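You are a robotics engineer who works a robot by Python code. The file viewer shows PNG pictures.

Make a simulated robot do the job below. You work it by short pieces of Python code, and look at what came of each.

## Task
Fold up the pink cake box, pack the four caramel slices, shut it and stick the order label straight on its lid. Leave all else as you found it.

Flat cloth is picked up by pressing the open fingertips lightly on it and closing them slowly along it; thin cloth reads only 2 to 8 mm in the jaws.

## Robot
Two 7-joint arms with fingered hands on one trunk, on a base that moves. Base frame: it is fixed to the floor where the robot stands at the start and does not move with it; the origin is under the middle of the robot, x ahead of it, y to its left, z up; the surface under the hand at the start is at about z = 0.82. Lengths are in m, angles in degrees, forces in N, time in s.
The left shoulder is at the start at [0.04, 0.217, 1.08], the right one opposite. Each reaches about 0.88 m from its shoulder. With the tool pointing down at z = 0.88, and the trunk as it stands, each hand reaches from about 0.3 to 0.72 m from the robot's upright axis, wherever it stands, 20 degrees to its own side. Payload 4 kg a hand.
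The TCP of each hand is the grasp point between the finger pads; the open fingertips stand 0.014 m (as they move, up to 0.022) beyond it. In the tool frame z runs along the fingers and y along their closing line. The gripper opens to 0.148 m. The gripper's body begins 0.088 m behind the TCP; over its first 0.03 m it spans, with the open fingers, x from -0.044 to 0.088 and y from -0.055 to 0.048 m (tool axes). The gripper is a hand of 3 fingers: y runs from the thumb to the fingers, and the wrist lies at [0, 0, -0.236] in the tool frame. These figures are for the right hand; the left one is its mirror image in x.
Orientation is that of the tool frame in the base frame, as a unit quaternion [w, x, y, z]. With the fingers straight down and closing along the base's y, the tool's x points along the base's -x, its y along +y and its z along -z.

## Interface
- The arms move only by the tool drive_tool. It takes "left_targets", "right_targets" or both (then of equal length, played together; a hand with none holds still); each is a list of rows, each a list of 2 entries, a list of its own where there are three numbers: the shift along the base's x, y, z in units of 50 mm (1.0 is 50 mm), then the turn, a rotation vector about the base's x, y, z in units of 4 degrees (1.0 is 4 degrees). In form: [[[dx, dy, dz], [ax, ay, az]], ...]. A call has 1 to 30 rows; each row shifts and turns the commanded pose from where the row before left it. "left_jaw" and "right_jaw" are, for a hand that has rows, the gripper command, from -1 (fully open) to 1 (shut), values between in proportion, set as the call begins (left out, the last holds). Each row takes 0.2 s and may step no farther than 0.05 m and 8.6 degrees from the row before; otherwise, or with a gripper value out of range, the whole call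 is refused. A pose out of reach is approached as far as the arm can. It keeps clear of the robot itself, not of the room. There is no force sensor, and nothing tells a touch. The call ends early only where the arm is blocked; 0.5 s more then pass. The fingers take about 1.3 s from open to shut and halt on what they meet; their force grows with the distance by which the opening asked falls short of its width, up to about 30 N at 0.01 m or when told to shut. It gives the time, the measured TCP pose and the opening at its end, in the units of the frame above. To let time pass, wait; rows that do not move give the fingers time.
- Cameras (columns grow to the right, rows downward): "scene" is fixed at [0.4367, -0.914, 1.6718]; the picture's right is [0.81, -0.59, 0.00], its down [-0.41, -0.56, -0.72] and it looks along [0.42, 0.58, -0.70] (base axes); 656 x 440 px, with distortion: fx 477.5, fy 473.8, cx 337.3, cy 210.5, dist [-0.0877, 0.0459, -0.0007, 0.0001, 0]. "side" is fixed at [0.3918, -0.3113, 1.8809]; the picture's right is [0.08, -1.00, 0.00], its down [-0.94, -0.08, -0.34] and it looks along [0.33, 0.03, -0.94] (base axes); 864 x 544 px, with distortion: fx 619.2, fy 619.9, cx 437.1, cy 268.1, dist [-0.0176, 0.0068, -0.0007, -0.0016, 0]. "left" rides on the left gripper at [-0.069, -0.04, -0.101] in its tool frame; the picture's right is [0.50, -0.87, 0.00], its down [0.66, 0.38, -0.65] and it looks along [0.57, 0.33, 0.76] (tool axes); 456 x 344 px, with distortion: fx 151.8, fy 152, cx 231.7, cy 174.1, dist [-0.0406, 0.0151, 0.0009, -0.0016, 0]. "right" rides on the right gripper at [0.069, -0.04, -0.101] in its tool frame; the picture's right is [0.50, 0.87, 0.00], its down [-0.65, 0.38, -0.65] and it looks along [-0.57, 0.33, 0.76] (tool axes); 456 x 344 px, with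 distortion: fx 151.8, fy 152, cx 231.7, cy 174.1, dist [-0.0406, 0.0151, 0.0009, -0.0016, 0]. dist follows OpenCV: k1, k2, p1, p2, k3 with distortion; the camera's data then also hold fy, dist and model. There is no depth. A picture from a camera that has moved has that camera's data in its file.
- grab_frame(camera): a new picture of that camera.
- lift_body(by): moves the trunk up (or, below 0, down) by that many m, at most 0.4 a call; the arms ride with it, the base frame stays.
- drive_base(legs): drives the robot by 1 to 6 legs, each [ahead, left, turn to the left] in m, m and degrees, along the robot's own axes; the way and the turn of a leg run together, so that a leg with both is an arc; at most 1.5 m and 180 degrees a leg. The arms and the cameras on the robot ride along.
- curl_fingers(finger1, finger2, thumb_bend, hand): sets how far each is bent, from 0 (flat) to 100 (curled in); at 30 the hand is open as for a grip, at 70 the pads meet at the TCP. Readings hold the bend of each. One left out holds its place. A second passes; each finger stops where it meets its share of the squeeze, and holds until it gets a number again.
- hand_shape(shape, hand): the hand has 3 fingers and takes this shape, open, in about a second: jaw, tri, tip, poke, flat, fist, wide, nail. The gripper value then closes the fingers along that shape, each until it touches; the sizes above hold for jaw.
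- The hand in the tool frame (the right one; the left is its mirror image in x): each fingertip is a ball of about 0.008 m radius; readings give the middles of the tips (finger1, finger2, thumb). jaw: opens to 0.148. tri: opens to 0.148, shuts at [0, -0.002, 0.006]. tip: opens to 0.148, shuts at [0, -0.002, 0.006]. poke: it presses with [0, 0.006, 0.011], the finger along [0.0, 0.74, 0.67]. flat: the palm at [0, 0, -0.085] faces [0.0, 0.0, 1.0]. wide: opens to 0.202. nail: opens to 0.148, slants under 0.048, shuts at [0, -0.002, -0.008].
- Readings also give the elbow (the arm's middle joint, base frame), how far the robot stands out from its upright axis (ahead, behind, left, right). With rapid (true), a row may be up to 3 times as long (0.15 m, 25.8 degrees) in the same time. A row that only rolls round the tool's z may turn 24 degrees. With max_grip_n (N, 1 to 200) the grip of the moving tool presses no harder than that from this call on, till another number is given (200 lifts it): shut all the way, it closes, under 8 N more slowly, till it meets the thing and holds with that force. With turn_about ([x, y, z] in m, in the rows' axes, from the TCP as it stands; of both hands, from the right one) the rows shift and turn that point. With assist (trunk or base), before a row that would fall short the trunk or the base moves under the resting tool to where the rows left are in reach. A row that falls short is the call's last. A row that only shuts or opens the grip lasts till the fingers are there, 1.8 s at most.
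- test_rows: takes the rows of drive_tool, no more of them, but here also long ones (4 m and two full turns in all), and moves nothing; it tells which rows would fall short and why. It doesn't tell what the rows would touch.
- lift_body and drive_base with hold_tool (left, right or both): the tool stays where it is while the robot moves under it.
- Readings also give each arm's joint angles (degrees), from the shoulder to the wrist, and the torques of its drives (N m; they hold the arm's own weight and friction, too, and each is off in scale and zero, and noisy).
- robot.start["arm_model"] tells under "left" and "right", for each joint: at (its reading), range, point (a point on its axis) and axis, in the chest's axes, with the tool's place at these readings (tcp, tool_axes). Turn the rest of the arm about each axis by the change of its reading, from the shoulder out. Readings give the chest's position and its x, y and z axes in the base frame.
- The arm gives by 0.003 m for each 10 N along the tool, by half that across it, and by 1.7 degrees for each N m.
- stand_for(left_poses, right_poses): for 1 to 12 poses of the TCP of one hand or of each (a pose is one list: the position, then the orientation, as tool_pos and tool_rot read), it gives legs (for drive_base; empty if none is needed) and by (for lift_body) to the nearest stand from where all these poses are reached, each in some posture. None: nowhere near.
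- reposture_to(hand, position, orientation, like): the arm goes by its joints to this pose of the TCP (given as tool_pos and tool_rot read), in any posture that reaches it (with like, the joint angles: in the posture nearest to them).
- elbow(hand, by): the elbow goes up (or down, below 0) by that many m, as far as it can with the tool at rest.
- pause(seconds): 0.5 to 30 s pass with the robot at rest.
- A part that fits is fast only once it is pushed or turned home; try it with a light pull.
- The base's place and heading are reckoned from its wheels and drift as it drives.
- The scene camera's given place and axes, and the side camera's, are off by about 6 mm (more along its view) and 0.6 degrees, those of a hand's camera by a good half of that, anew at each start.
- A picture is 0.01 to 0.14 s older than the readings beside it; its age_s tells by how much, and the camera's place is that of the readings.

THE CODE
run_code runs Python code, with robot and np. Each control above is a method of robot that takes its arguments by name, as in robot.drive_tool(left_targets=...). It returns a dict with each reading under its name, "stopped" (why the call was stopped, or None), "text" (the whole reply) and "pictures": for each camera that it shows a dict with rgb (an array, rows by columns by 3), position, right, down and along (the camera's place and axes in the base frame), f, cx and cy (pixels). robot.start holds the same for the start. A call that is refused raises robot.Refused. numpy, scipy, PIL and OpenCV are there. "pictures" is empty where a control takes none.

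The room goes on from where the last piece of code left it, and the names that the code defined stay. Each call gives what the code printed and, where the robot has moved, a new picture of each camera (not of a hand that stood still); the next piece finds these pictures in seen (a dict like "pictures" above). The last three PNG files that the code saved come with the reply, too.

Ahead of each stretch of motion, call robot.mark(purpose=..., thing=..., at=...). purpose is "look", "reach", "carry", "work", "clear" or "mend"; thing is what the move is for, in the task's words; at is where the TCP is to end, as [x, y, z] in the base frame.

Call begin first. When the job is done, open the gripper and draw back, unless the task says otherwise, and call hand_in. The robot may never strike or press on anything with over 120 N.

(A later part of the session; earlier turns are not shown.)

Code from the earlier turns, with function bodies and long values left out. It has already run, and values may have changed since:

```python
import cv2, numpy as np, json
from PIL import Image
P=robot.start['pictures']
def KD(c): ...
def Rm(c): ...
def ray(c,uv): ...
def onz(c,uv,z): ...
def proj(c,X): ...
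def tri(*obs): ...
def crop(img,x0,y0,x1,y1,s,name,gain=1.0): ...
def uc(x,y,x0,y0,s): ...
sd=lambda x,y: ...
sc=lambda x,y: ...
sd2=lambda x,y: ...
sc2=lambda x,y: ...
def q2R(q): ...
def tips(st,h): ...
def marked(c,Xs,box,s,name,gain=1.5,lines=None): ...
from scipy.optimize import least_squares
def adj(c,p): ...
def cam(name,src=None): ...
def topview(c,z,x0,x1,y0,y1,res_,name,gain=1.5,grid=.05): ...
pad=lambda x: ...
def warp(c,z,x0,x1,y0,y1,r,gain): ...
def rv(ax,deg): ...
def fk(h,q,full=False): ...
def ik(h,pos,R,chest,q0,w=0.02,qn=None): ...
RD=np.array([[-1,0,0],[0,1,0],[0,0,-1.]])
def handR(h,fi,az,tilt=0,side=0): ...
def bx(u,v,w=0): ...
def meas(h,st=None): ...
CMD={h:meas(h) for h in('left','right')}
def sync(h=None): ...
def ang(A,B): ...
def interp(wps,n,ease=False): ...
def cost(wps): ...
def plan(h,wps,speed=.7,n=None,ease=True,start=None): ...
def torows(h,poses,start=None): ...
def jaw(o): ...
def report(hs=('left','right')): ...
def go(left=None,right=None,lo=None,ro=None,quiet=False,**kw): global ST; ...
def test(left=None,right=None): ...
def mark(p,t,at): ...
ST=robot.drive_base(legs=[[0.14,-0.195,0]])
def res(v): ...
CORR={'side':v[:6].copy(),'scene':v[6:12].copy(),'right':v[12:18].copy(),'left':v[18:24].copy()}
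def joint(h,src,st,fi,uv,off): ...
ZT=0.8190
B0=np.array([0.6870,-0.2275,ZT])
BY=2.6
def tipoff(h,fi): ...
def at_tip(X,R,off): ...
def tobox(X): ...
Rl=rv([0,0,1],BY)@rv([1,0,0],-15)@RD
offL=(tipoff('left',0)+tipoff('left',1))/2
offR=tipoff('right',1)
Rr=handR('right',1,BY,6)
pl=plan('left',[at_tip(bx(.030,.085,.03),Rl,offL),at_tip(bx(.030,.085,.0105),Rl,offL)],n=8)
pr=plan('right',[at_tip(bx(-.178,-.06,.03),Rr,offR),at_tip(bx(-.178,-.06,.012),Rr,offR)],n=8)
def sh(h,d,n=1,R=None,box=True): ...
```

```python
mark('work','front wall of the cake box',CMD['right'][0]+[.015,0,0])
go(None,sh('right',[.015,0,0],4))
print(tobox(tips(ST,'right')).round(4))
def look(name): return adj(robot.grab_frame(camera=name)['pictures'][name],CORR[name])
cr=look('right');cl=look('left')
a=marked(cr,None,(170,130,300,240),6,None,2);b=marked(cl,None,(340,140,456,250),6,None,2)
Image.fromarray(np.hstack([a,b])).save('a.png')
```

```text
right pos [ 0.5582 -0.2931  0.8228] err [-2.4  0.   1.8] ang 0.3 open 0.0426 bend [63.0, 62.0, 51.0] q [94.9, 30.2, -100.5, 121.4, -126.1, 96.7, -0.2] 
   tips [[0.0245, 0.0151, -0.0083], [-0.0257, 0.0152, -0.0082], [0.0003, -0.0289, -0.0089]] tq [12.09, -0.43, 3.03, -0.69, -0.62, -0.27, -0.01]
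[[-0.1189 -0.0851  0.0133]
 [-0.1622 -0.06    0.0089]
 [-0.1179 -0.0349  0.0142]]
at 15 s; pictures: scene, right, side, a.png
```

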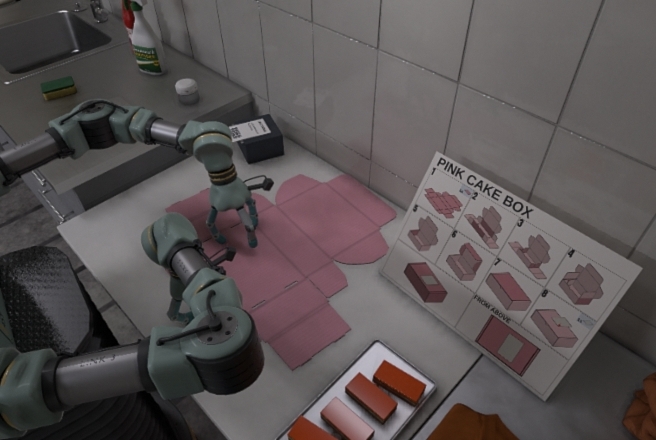

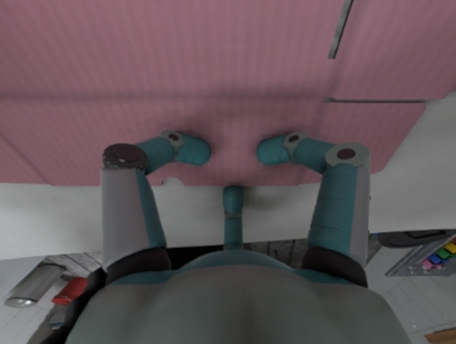

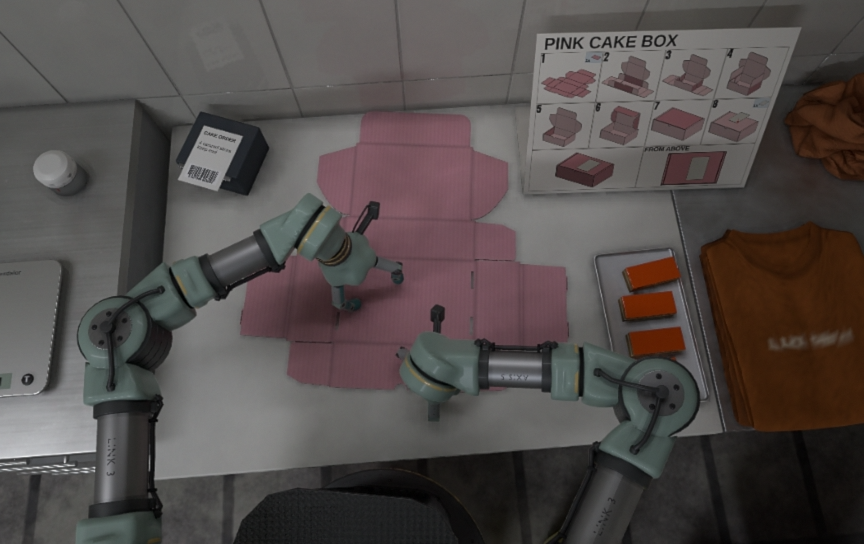

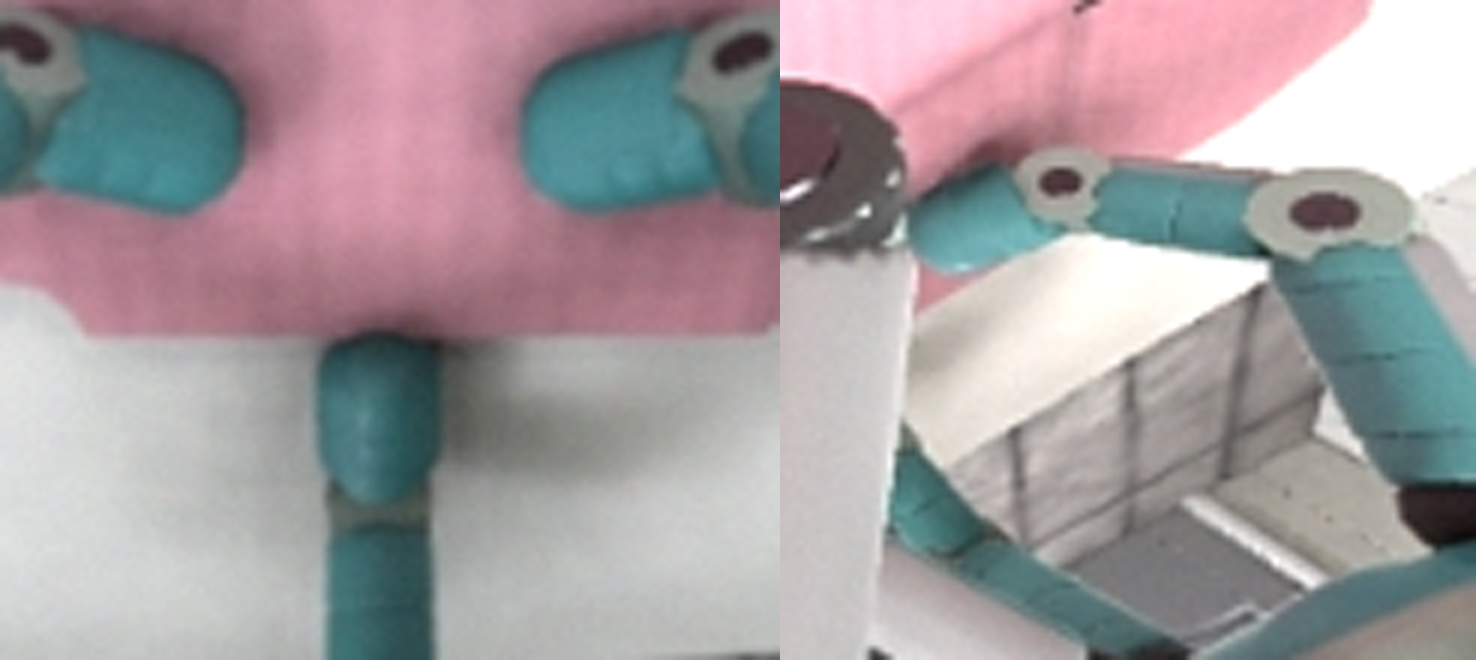

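```python
p0,R0=CMD['right']; P0F=p0.copy()
Rb=rv([0,0,1],BY)
def arcp(th,ex): t=np.radians(th); return (P0F+Rb@np.array([.076*(1-np.cos(t))+ex,0,.076*np.sin(t)]),R0)
ps=[arcp(0.5,.001),arcp(2,.0015),arcp(5,.0015),arcp(9,.0015),arcp(14,.0015),arcp(19,.0015)]
mark('work','front wall of the cake box',ps[-1][0])
go(None,ps)
print(tobox(tips(ST,'right')).round(4))
```

```text
right pos [ 0.5665 -0.292   0.8452] err [ 0.2  0.9 -0.5] ang 0.3 open 0.0418 bend [63.0, 63.0, 51.0] q [97.5, 30.1, -99.2, 120.5, -123.5, 98.0, -2.1] 
   tips [[0.0245, 0.0151, -0.0083], [-0.0248, 0.0144, -0.0076], [0.0003, -0.0289, -0.0089]] tq [13.31, -0.1, 4.27, 0.56, 0.09, -0.02, 0.1]
[[-0.1106 -0.0843  0.0359]
 [-0.1526 -0.059   0.0306]
 [-0.1096 -0.0341  0.0367]]
at 17 s; pictures: scene, right, side
```

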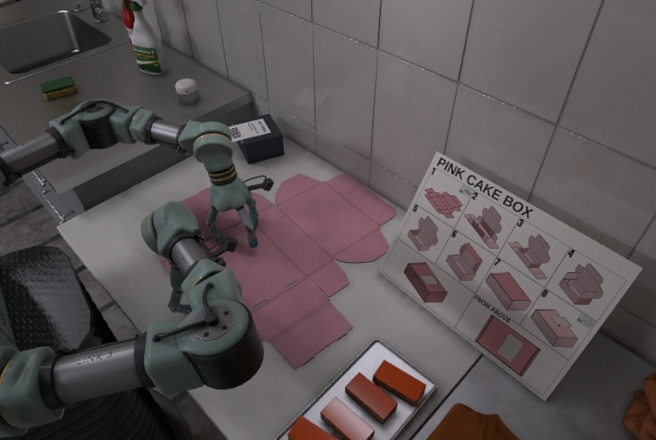

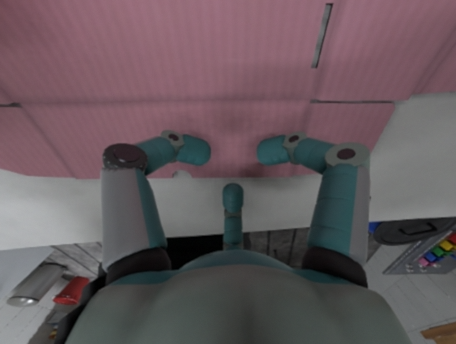

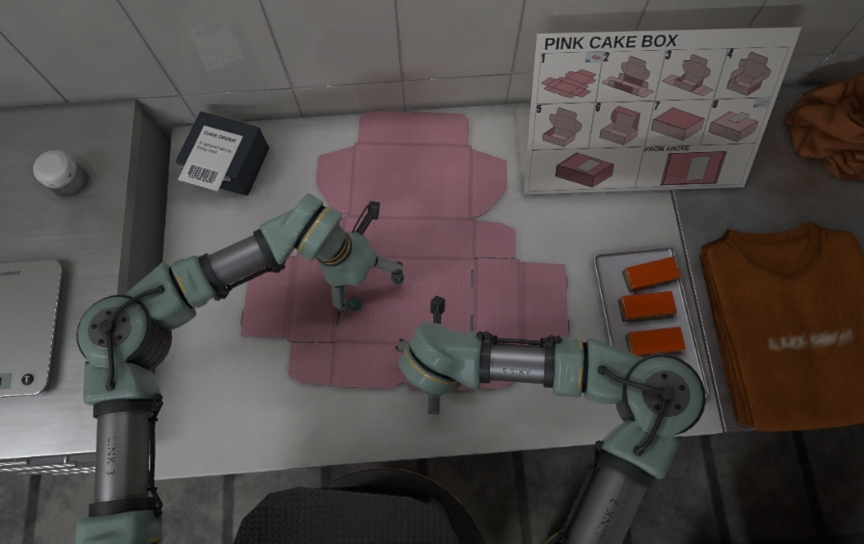

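```python
TH=.0025
def mk():
    Pn={}
    Pn['base']=(None,None,[(-80,-122),(80,-122),(80,122),(-80,122)])
    Pn['front']=('base',((-80,0),(0,1)),[(-80,-120),(-156,-120),(-156,120),(-80,120)])
    Pn['back']=('base',((80,0),(0,-1)),[(80,-120),(157,-120),(157,120),(80,120)])
    Pn['lid']=('back',((157,0),(0,-1)),[(157,-112),(310,-112),(310,112),(157,112)])
    Pn['tuck']=('lid',((310,0),(0,-1)),[(310,-107),(365,-107),(376,-102),(381,-92),(381,92),(376,102),(365,107),(310,107)])
    for s,n in((1,'L'),(-1,'R')):
        ax=(s,0)
        Pn['earF'+n]=('front',((0,120*s),ax),[(-82,120*s),(-82,194*s),(-138,194*s),(-154,172*s),(-154,120*s)])
        Pn['earB'+n]=('back',((0,120*s),ax),[(82,120*s),(82,194*s),(138,194*s),(154,172*s),(154,120*s)])
        Pn['side'+n]=('base',((0,122*s),ax),[(-80,122*s),(-80,200.5*s),(80,200.5*s),(80,122*s)])
        Pn['strip'+n]=('side'+n,((0,200.5*s),ax),[(-73,200.5*s),(-73,208*s),(73,208*s),(73,200.5*s)])
        Pn['in'+n]=('strip'+n,((0,208*s),ax),[(-73,208*s),(-73,283*s),(73,283*s),(73,208*s)])
        Pn['flap'+n]=('lid',((0,111*s),ax),[(160,111*s),(163,127*s),(176,148*s),(198,166*s),(224,180*s),(279,180*s),(303,111*s)])
    return Pn
PAN=mk()
def xf(n,A):
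    par,h,_=PAN[n]
    if par is None: return np.eye(3),np.zeros(3)
    R,t=xf(par,A); p=np.r_[np.array(h[0])/1000,TH/2]; Ri=rv(np.r_[h[1],0],A.get(n,0))
    return R@Ri, R@(p-Ri@p)+t
def ppt(n,uv,A,w=TH,pose=None):
    """world point of flat-blank coordinates uv (mm) on panel n"""
    b,y=pose or (B0,BY); R,t=xf(n,A); uv=np.atleast_2d(uv)/1000.
    X=np.c_[uv,np.full(len(uv),w)]@R.T+t; X=b+X@rv([0,0,1],y).T; return X if len(X)>1 else X[0]
def outlines(A,pose=None,which=None):
    L=[ppt(n,PAN[n][2]+PAN[n][2][:1],A,TH,pose) for n in (which or PAN)]
    for su in(1,-1):
        for sv in (1,-1): L.append(ppt('base',[(su*25.5,sv*116.5),(su*58.5,sv*116.5)],A,TH,pose))
    return L
def over(c,A,box,s,name=None,gain=1.8,which=None,pts_=None):
    x0,y0,x1,y1=box; a=marked(c,pts_,box,s,None,gain); b=a.copy()
    for L in outlines(A,None,which):
        pp=np.concatenate([np.linspace(L[i],L[i+1],10) for i in range(len(L)-1)])
        Xc=(pp-c['position'])@Rm(c).T; ok=Xc[:,2]>.4*np.linalg.norm(Xc,axis=1); q=(proj(c,pp)-[x0,y0]+.5)*s-.5
        for i in range(len(q)-1):
            if ok[i] and ok[i+1]: cv2.line(b,tuple(np.round(q[i]*8).astype(int).tolist()),tuple(np.round(q[i+1]*8).astype(int).tolist()),(0,255,0),1,cv2.LINE_AA,3)
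    a=cv2.addWeighted(a,.35,b,.65,0)
    if name: Image.fromarray(a).save(name)
    return a
A={}
over(cam('side',P),A,(220,95,590,410),3.6,'a.png')
over(cam('side'),A,(220,95,590,410),3.6,'b.png')
over(cam('right'),A,(0,0,456,230),3.4,'c.png')
```

```text
at 17 s; pictures: a.png, b.png, c.png
```

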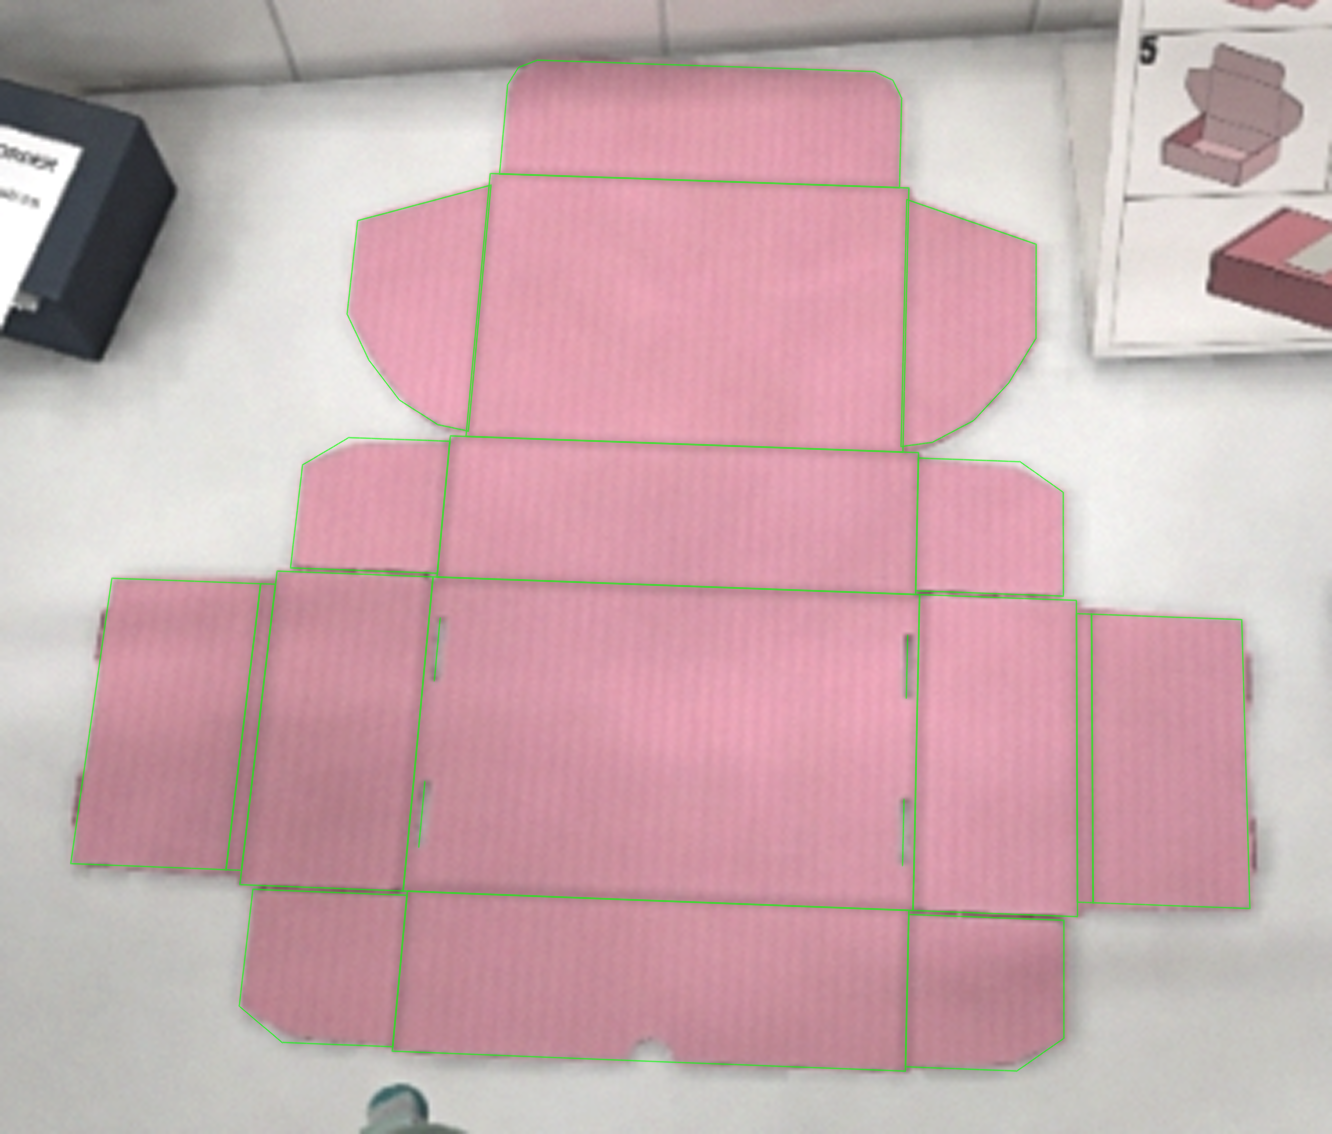

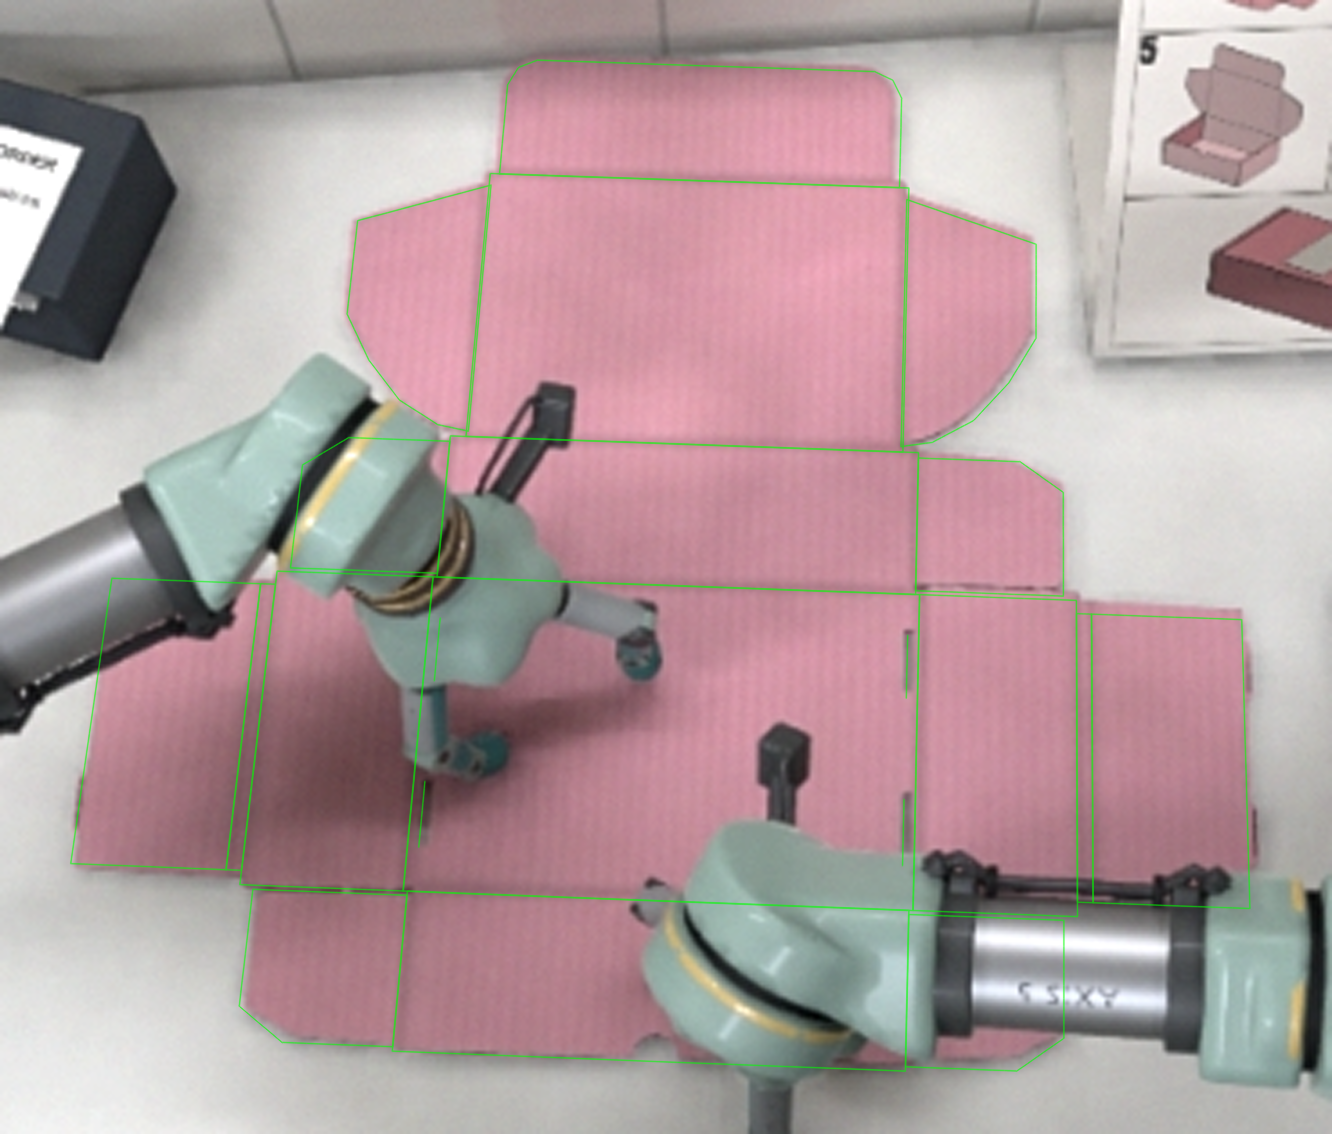

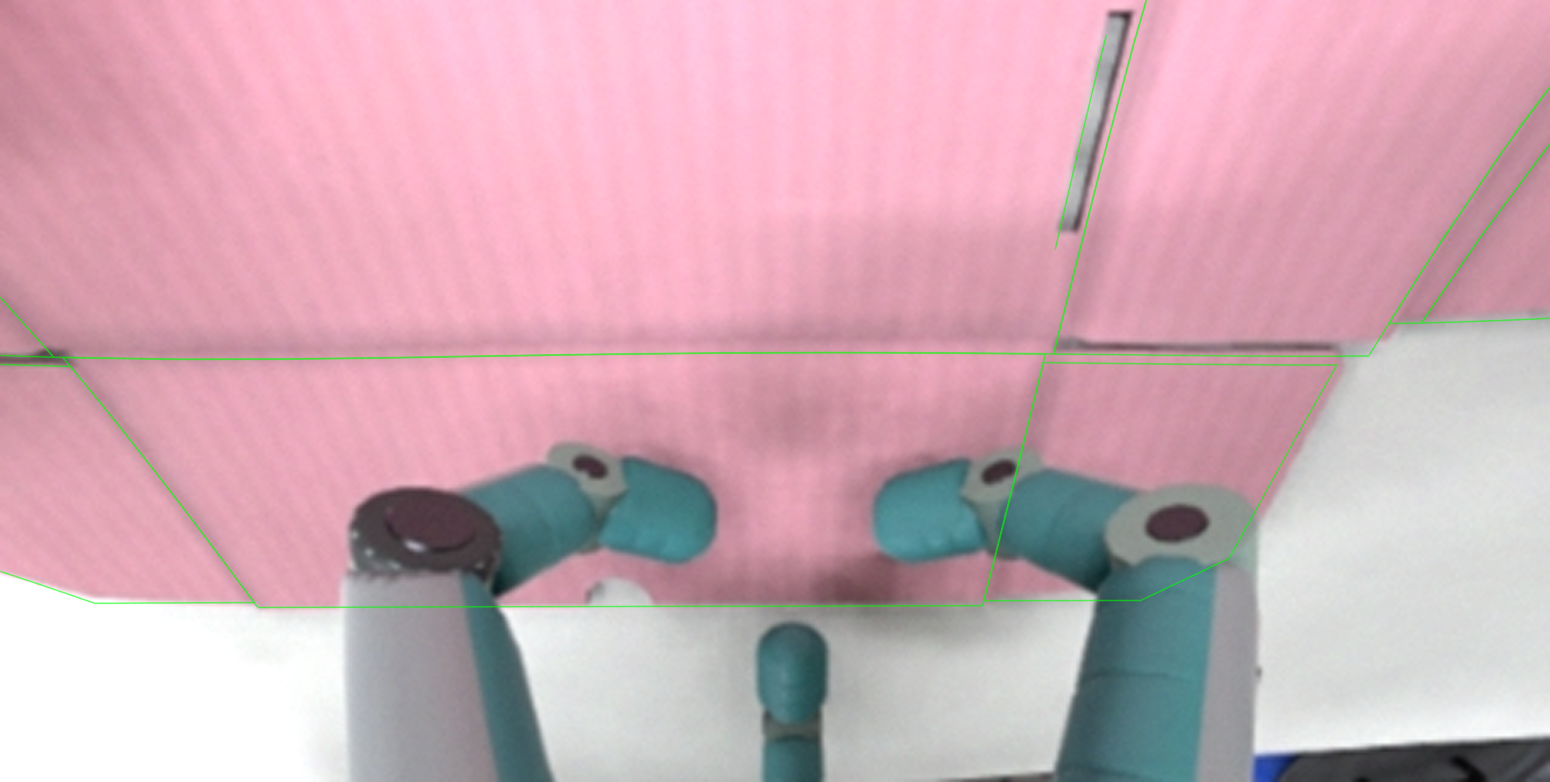

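```python
from scipy.ndimage import map_coordinates
def pinkness(c):
    a=c['rgb'].astype(float); return (a[...,0]-a[...,1])/(a[...,0]+a[...,1]+10)
def free_edges(n):
    par,h,poly=PAN[n]; out=[]
    if n in('base',) or n.startswith('strip'): return out
    for i in range(len(poly)):
        a,b=np.array(poly[i],float),np.array(poly[(i+1)%len(poly)],float); L=np.linalg.norm(b-a)
        for t in np.arange(4,L-3,4.): 
            p=a+(b-a)*t/L; nn=np.array([-(b-a)[1],(b-a)[0]])/L
            if nn@(p-np.mean(poly,0))<0: nn=-nn
            if n=='front' and abs(p[1])<13: continue
            if n.startswith('in') and abs(p[1])>280 and 22<abs(p[0])<62: continue
            out.append((p,nn))
    return out
FE={n:free_edges(n) for n in PAN}
def fitbox(cams,A,free=(),pose=True,which=None,rng=(5,3,2),setit=True):
    global B0,BY
    x=np.r_[B0[:2],BY,[A.get(k,0) for k in free]]; x0=x.copy()
    def unp(x): a=dict(A); a.update(dict(zip(free,x[3:]))); return a,(np.r_[x[:2],B0[2]],x[2])
    for r in rng:
        a,ps=unp(x); obs=[]
        for c in cams:
            pk=pinkness(c); br=c['rgb'].astype(float).mean(2); H,W_=pk.shape
            for n in (which or PAN):
                if not FE[n]: continue
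                uv=np.array([e[0] for e in FE[n]]); nn=np.array([e[1] for e in FE[n]])
                X=ppt(n,uv,a,TH/2,ps); Xc=(X-c['position'])@Rm(c).T
                q=proj(c,X); q2=proj(c,ppt(n,uv+nn,a,TH/2,ps)); q3=proj(c,ppt(n,uv+nn[:,::-1]*[1,-1],a,TH/2,ps))
                for i in range(len(uv)):
                    if Xc[i,2]<.45*np.linalg.norm(Xc[i]) or not(r+3<q[i,0]<W_-r-4 and r+3<q[i,1]<H-r-4): continue
                    t=q3[i]-q[i]; d=np.array([-t[1],t[0]])/np.linalg.norm(t); d*=np.sign(d@(q2[i]-q[i]))
                    s=np.arange(-r-2,r+2.01,.25); pp=q[i]+s[:,None]*d; v=map_coordinates(pk,[pp[:,1],pp[:,0]],order=1)
                    vi,vo=v[:4].mean(),v[-4:].mean()
                    if vi<.10 or abs(vo)>.035 or v.min()<-.04: continue
                    j=np.where((v[:-1]>(vi+vo)/2)&(v[1:]<=(vi+vo)/2))[0]
                    if len(j)==1: obs.append((c,n,uv[i],pp[j[0]]+.125*d,d))
        grp={}
        for c,n,uv,p,d in obs: grp.setdefault((id(c),n),[c,n,[],[],[]]); g=grp[(id(c),n)]; g[2].append(uv);g[3].append(p);g[4].append(d)
        def f(x):
            a,ps=unp(x); out=[]
            for c,n,uv,p,d in grp.values(): out+=list(((proj(c,ppt(n,np.array(uv),a,TH/2,ps))-np.array(p))*np.array(d)).sum(1))
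            out+=list((x[:3]-x0[:3])/([.02,.02,5] if pose else [1e-6,1e-6,1e-4]))+list((x[3:]-x0[3:])/30)
            return np.array(out)
        s=least_squares(f,x,loss='soft_l1',f_scale=.7,x_scale=np.r_[.001,.001,.3,np.ones(len(free))]); x=s.x
    a,ps=unp(x); print('fit',len(obs),'rms %.2f'%np.sqrt(np.mean(s.fun**2)),x.round(4),free)
    if setit: B0,BY=ps; A.update(a)
    return x
fitbox([cam('side',P),cam('scene',P)],{},('front','back','sideL','sideR'),setit=False)
fitbox([cam('side'),cam('scene')],{},('front','back','sideL','sideR'),setit=False)
fitbox([cam('side'),cam('scene'),cam('right')],A,('front',))
over(cam('right'),A,(0,0,456,230),3.4,'c.png')
```

```text
fit 867 rms 0.52 [ 0.6867 -0.2282  2.5831  2.0088  0.4721  0.57    0.6337] ('front', 'back', 'sideL', 'sideR')
fit 609 rms 0.60 [ 0.6886 -0.2287  3.286   3.357   0.4363  0.3797  0.744 ] ('front', 'back', 'sideL', 'sideR')
fit 676 rms 0.64 [ 0.6892 -0.2285  3.3058  2.4029] ('front',)
at 17 s; pictures: c.png
```

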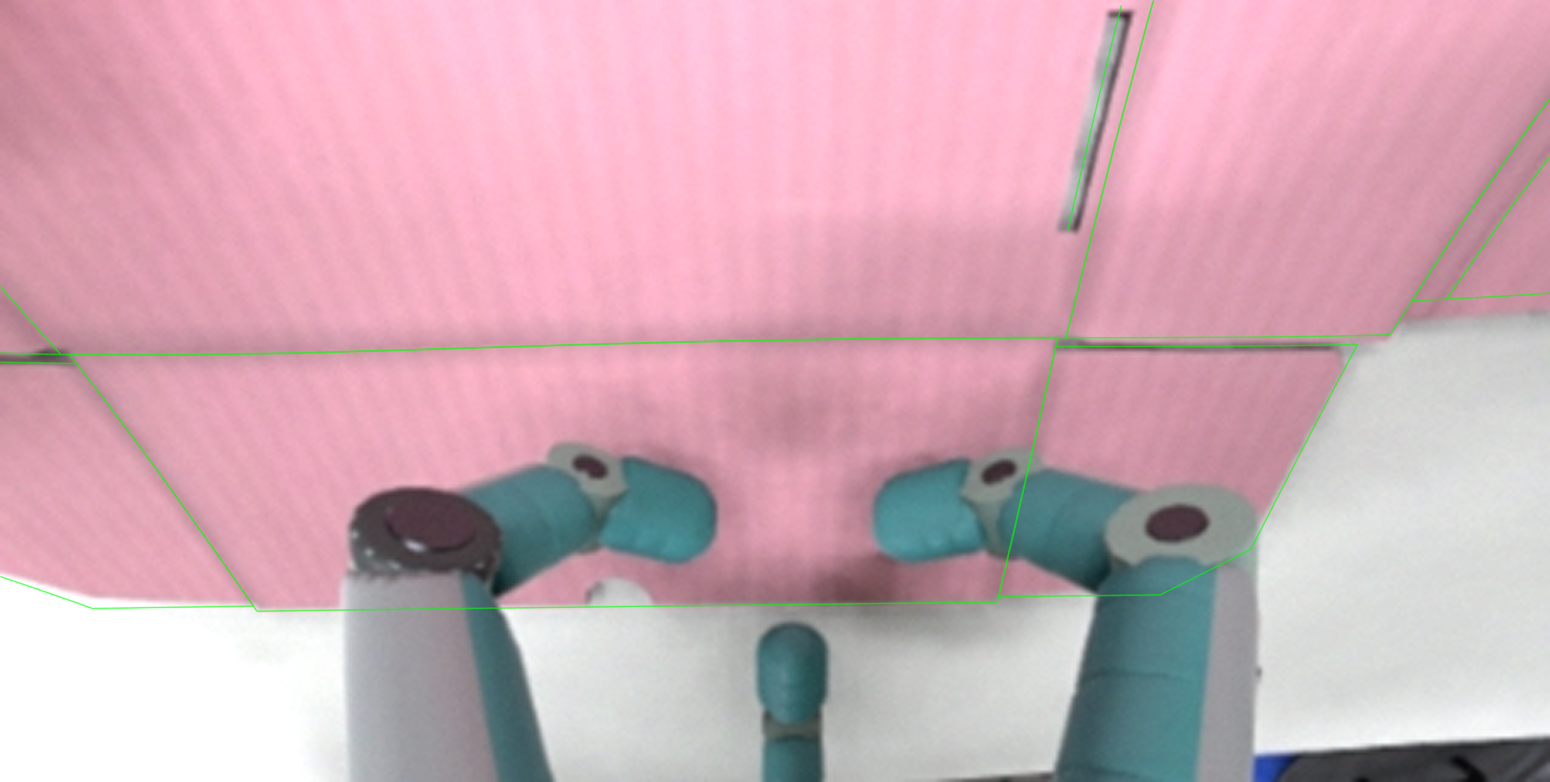

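```python
cl2=look('left'); P3=dict(seen)
for c in (cl,cl2): fitbox([c],{},('front',),which=['front','earFR','earFL','inR','sideR','inL','sideL'],setit=False)
a=marked(cl,None,(0,0,456,290),3,None,1.8);b=marked(cl2,None,(0,0,456,290),3,None,1.8)
Image.fromarray(np.vstack([a[150:800],b[150:800]])).save('a.png')
a=marked(P['side'],None,(275,330,405,400),8,None,1.8);b=marked(seen['side'],None,(275,330,405,400),8,None,1.8)
Image.fromarray(np.vstack([a,b])).save('b.png')
```

```text
fit 95 rms 0.87 [ 0.6932 -0.228   3.6217  4.2798] ('front',)
fit 109 rms 0.86 [ 0.6938 -0.2287  3.9273  4.2034] ('front',)
at 17 s; pictures: a.png, b.png
```

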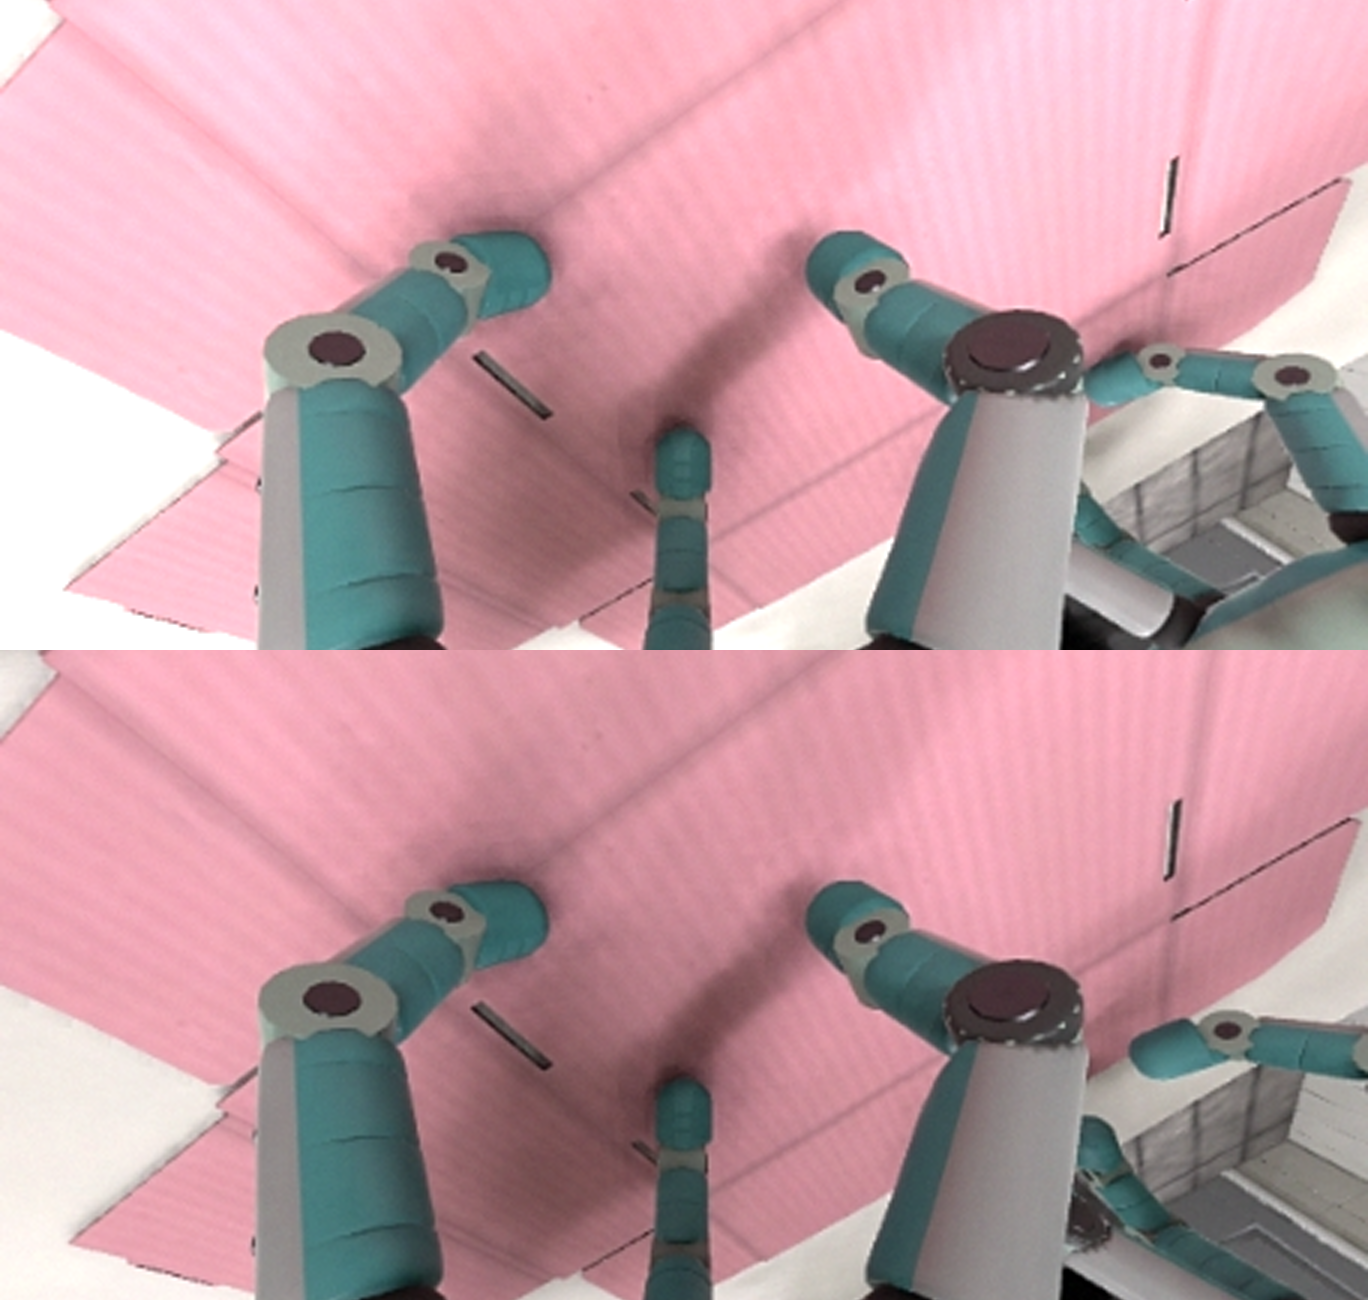

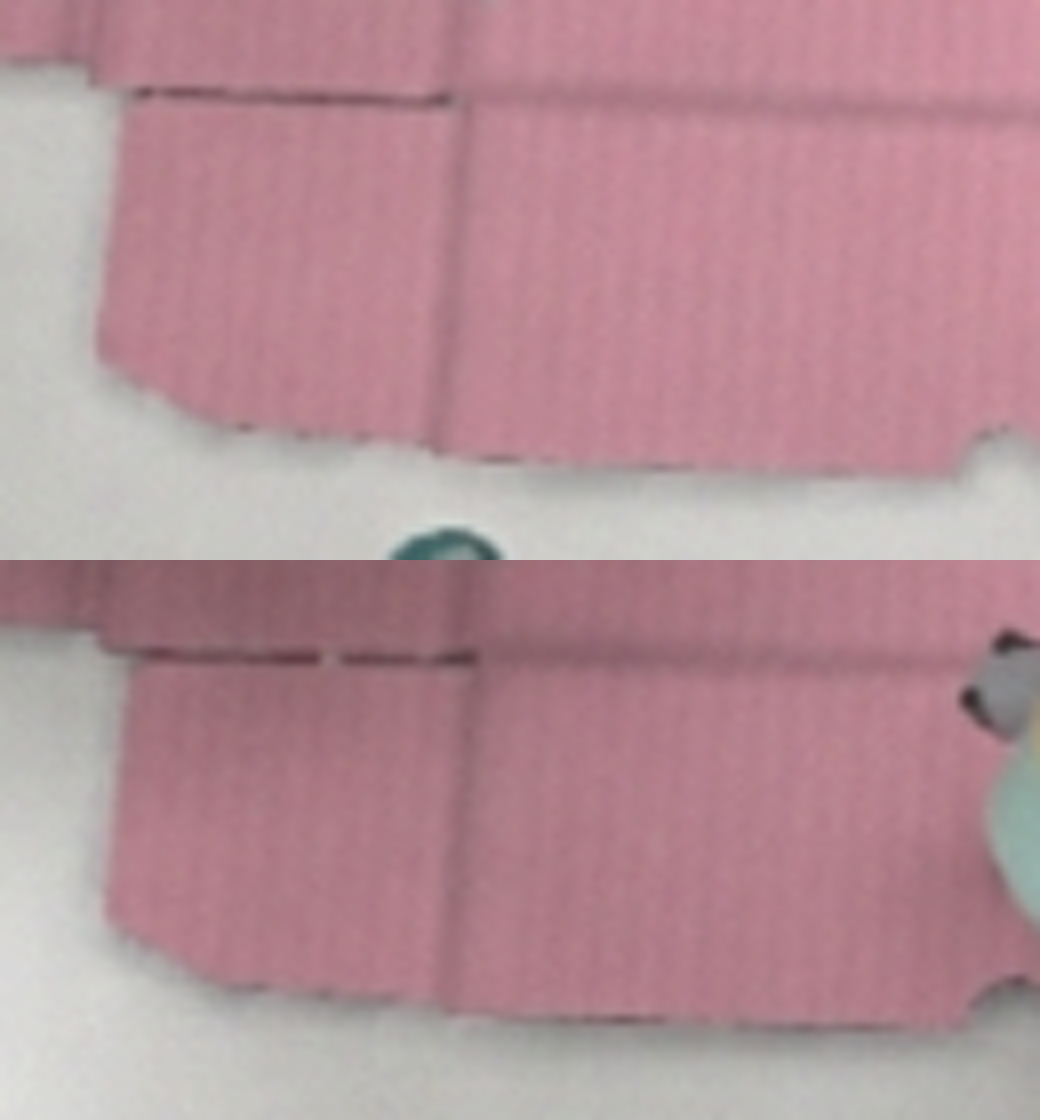

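```python
Rr=handR('right',1,BY,6)
mark('mend','front wall of the cake box',bx(-.16,-.06,.01))
pr=plan('right',[at_tip(bx(-.168,-.06,.02),Rr,offR),at_tip(bx(-.170,-.06,.009),Rr,offR),at_tip(bx(-.167,-.06,.008),Rr,offR)],n=4)
pr+=plan('right',[at_tip(bx(-.158,-.06,.008),Rr,offR)],n=3,start=pr[-1],ease=False)
go(sh('left',[0,0,-.002],2),pr)
print(tobox(tips(ST,'right')).round(4)); c0=look('right')
def arcF(th,r=.076,du=-.002,th0=2): 
    t=np.radians(th); return at_tip(bx(-.080-r*np.cos(t)+du,-.06,.008+r*(np.sin(t)-np.sin(np.radians(th0)))),Rr,offR)
go(None,[arcF(4,.0757),arcF(7,.0753),arcF(11,.075)])
print(tobox(tips(ST,'right')).round(4)); c1=look('right')
Image.fromarray(np.vstack([marked(c,None,(60,60,400,240),4,None,2) for c in (c0,c1)])).save('a.png')
```

```text
left pos [ 0.7151 -0.1645  0.8446] err [ 0.7 -1.7  6.8] ang 0.4 open 0.0801 bend [48.0, 49.0, 48.0] q [89.8, 19.2, -90.8, 75.9, -109.5, 90.8, -58.4] 
   tips [[-0.0419, 0.0249, 0.0057], [0.0412, 0.0233, 0.0058], [-0.0003, -0.0485, 0.0064]] tq [11.63, 1.09, 1.54, 1.56, 0.11, 0.23, -0.12]
right pos [ 0.561  -0.2971  0.8227] err [-3.6 -1.5  0.7] ang 0.4 open 0.0421 bend [63.0, 61.0, 51.0] q [95.0, 30.5, -100.6, 120.8, -125.8, 96.4, -1.4] 
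   tips [[0.0247, 0.0143, -0.0087], [-0.0279, 0.0164, -0.0082], [0.0003, -0.0289, -0.0089]] tq [12.19, -0.37, 3.38, -0.76, -0.66, -0.43, 0.02]
[[-0.1188 -0.086   0.0137]
 [-0.165  -0.0612  0.0085]
 [-0.1181 -0.0364  0.0142]]
right pos [ 0.5642 -0.2972  0.8305] err [-2.8 -1.8 -3.2] ang 0.3 open 0.0435 bend [63.0, 61.0, 51.0] q [96.0, 30.6, -100.2, 120.6, -124.8, 96.9, -2.2] 
   tips [[0.0252, 0.0157, -0.0091], [-0.0263, 0.0165, -0.0071], [0.0003, -0.0289, -0.0089]] tq [14.4, -0.69, 4.73, -0.5, -0.71, -0.47, 0.12]
[[-0.1159 -0.0877  0.022 ]
 [-0.1603 -0.0624  0.0153]
 [-0.1149 -0.0366  0.0219]]
at 20 s; pictures: scene, right, side, a.png
```

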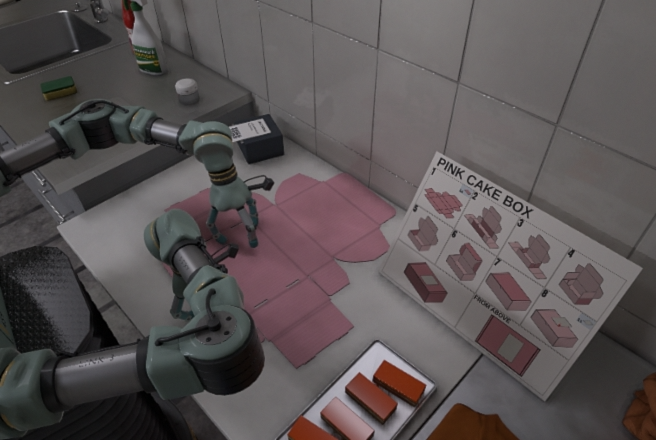

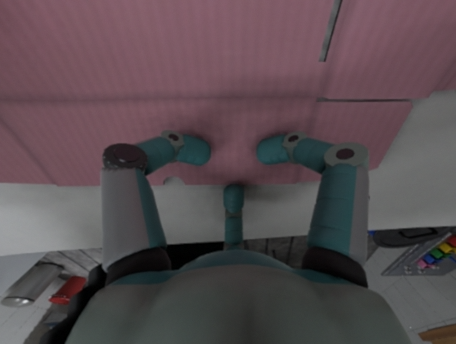

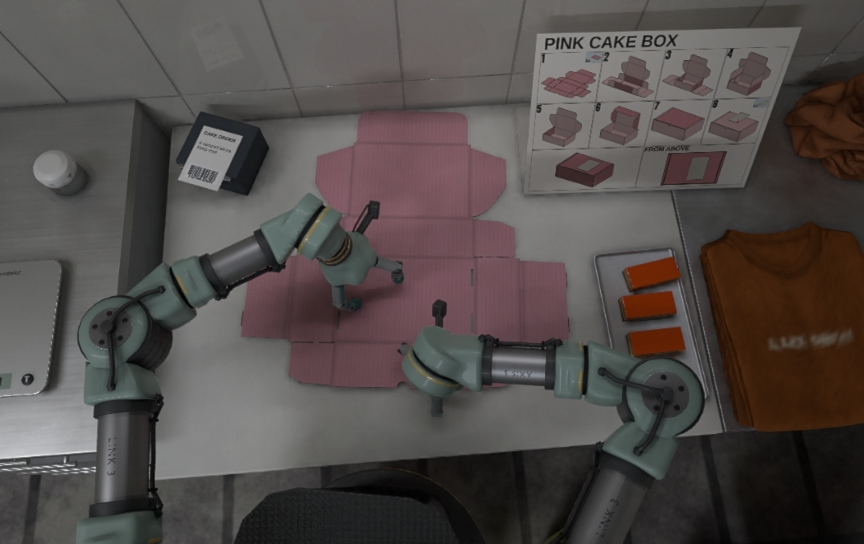

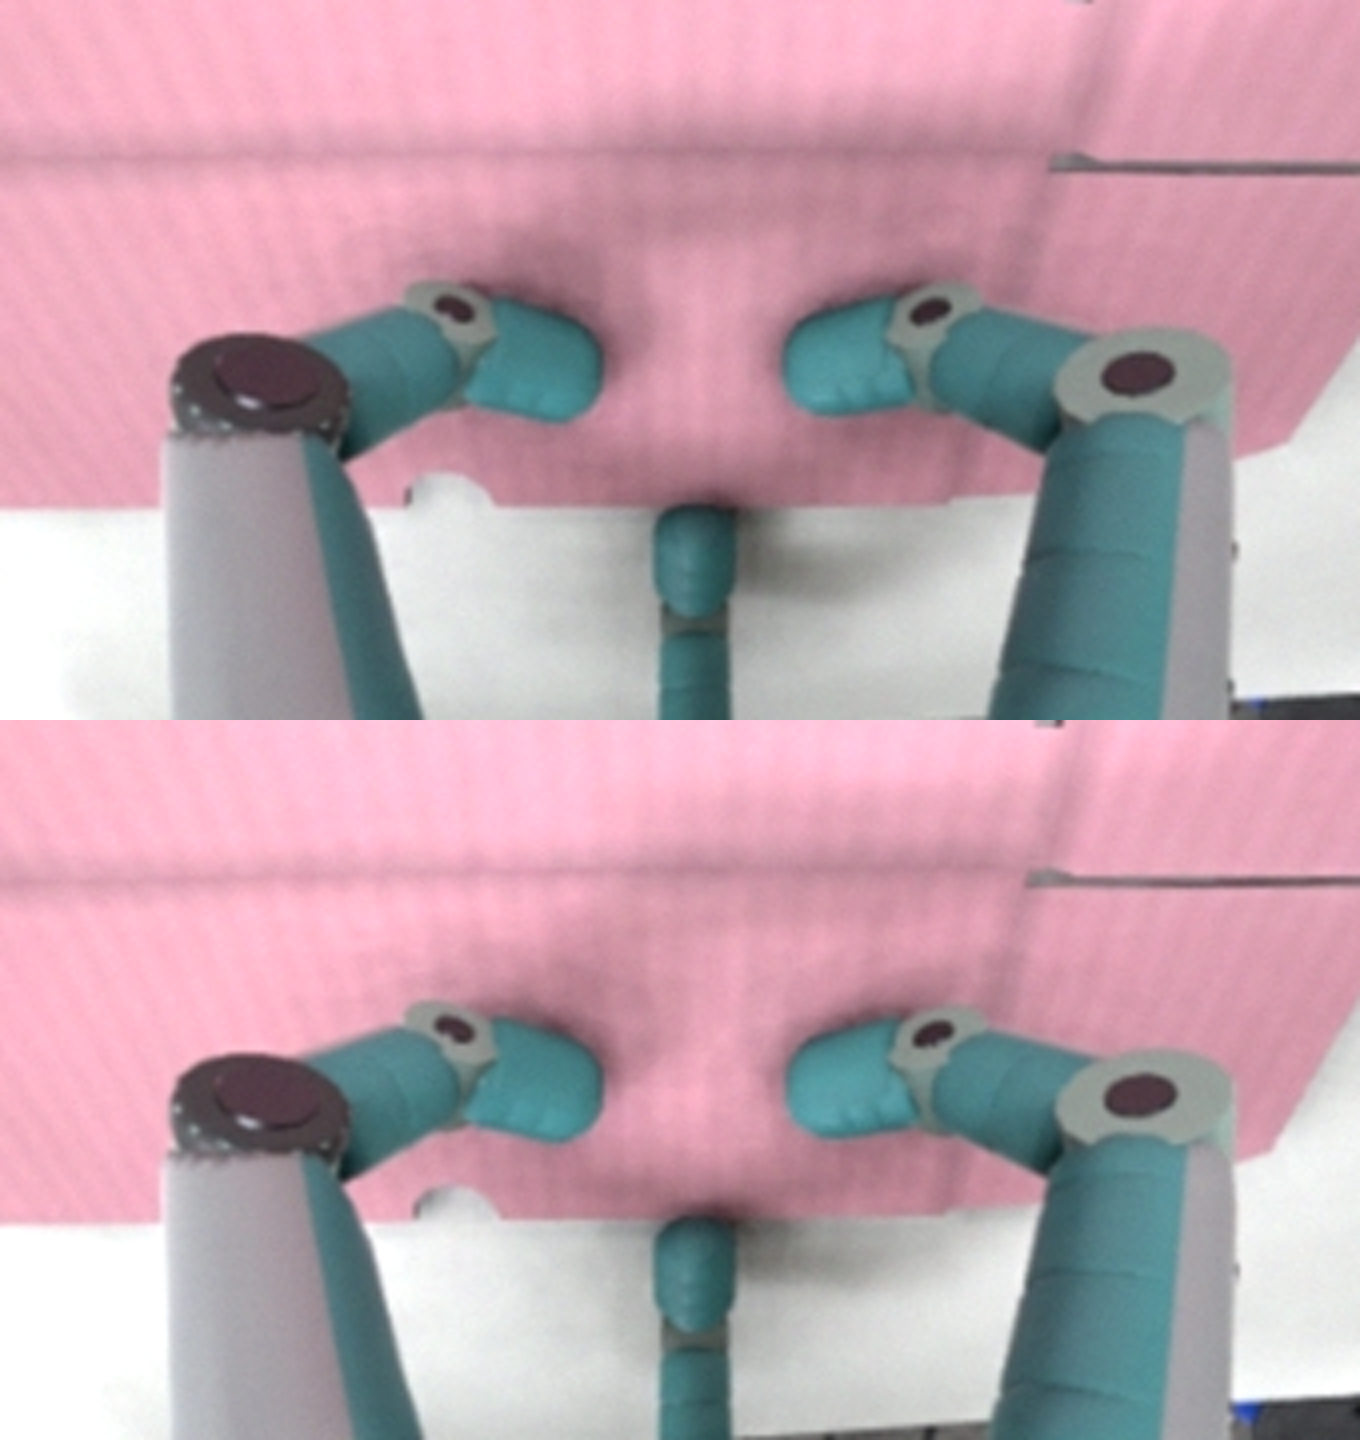

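```python
x=fitbox([cam('side'),cam('scene'),cam('right')],dict(front=8),('front',),setit=False)
mark('work','front wall of the cake box',bx(-.11,-.06,.06))
ps=[arcF(t,r) for t,r in [(16,.074),(22,.073),(29,.072),(37,.071),(46,.070),(55,.069),(62,.068)]]
go(None,ps)
print(tobox(tips(ST,'right')).round(4))
```

```text
fit 677 rms 0.69 [ 0.6903 -0.2286  3.7034  2.8404] ('front',)
right pos [ 0.6087 -0.2929  0.8793] err [ 0.1  0.1 -0.4] ang 0.5 open 0.0409 bend [63.0, 63.0, 51.0] q [101.3, 29.0, -98.3, 110.6, -118.3, 99.0, -12.3] 
   tips [[0.0252, 0.0157, -0.0091], [-0.0252, 0.0142, -0.0079], [0.0003, -0.0289, -0.0089]] tq [13.91, -1.12, 4.06, -0.31, 0.03, -0.13, 0.05]
[[-0.0713 -0.086   0.0707]
 [-0.1137 -0.0592  0.0651]
 [-0.0702 -0.0349  0.0708]]
at 22 s; pictures: scene, right, side
```

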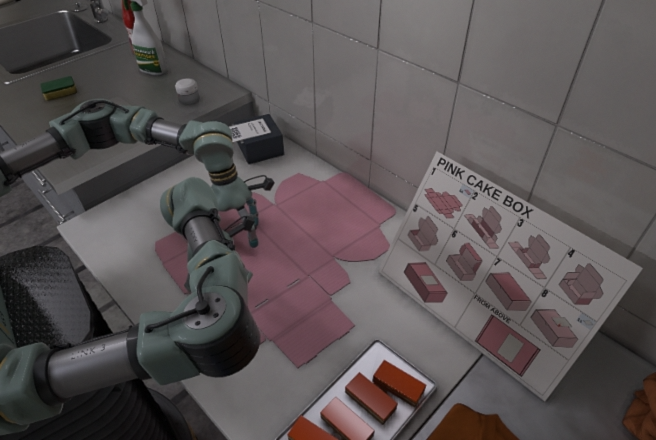

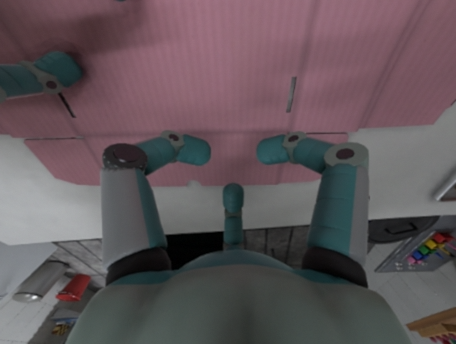

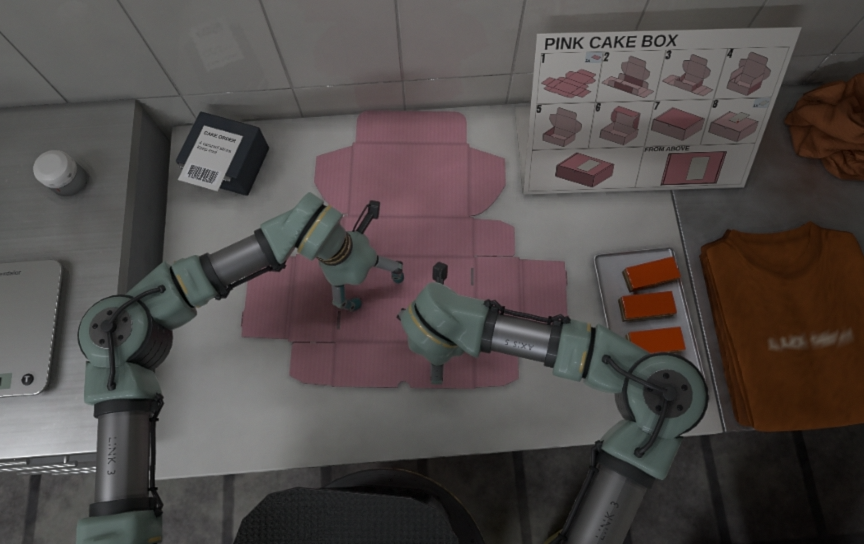

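```python
A={'front':4}
fitbox([cam('side'),cam('scene'),cam('right')],A,('front',))
for c in (c0,c1):
    for st in (2,8): fitbox([c],{'front':st},('front',),which=['front','earFL','earFR','inR','sideR'],setit=False,rng=(8,5,3))
over(cam('right'),A,(0,0,456,230),3.4,'a.png')
over(cam('scene'),A,(140,200,400,385),5,'b.png')
over(c1,{'front':7},(0,0,456,230),3.4,'c.png')
```

```text
fit 790 rms 0.68 [ 0.691  -0.2284  4.0219  1.6083] ('front',)
fit 67 rms 1.02 [ 0.6932 -0.2278  3.1096  5.3371] ('front',)
fit 65 rms 0.78 [ 0.6937 -0.2275  3.062   5.7953] ('front',)
fit 68 rms 0.89 [ 0.695  -0.2253  3.4178  7.7967] ('front',)
fit 69 rms 0.84 [ 0.6958 -0.2252  3.3763  8.6765] ('front',)
at 22 s; pictures: a.png, b.png, c.png
```

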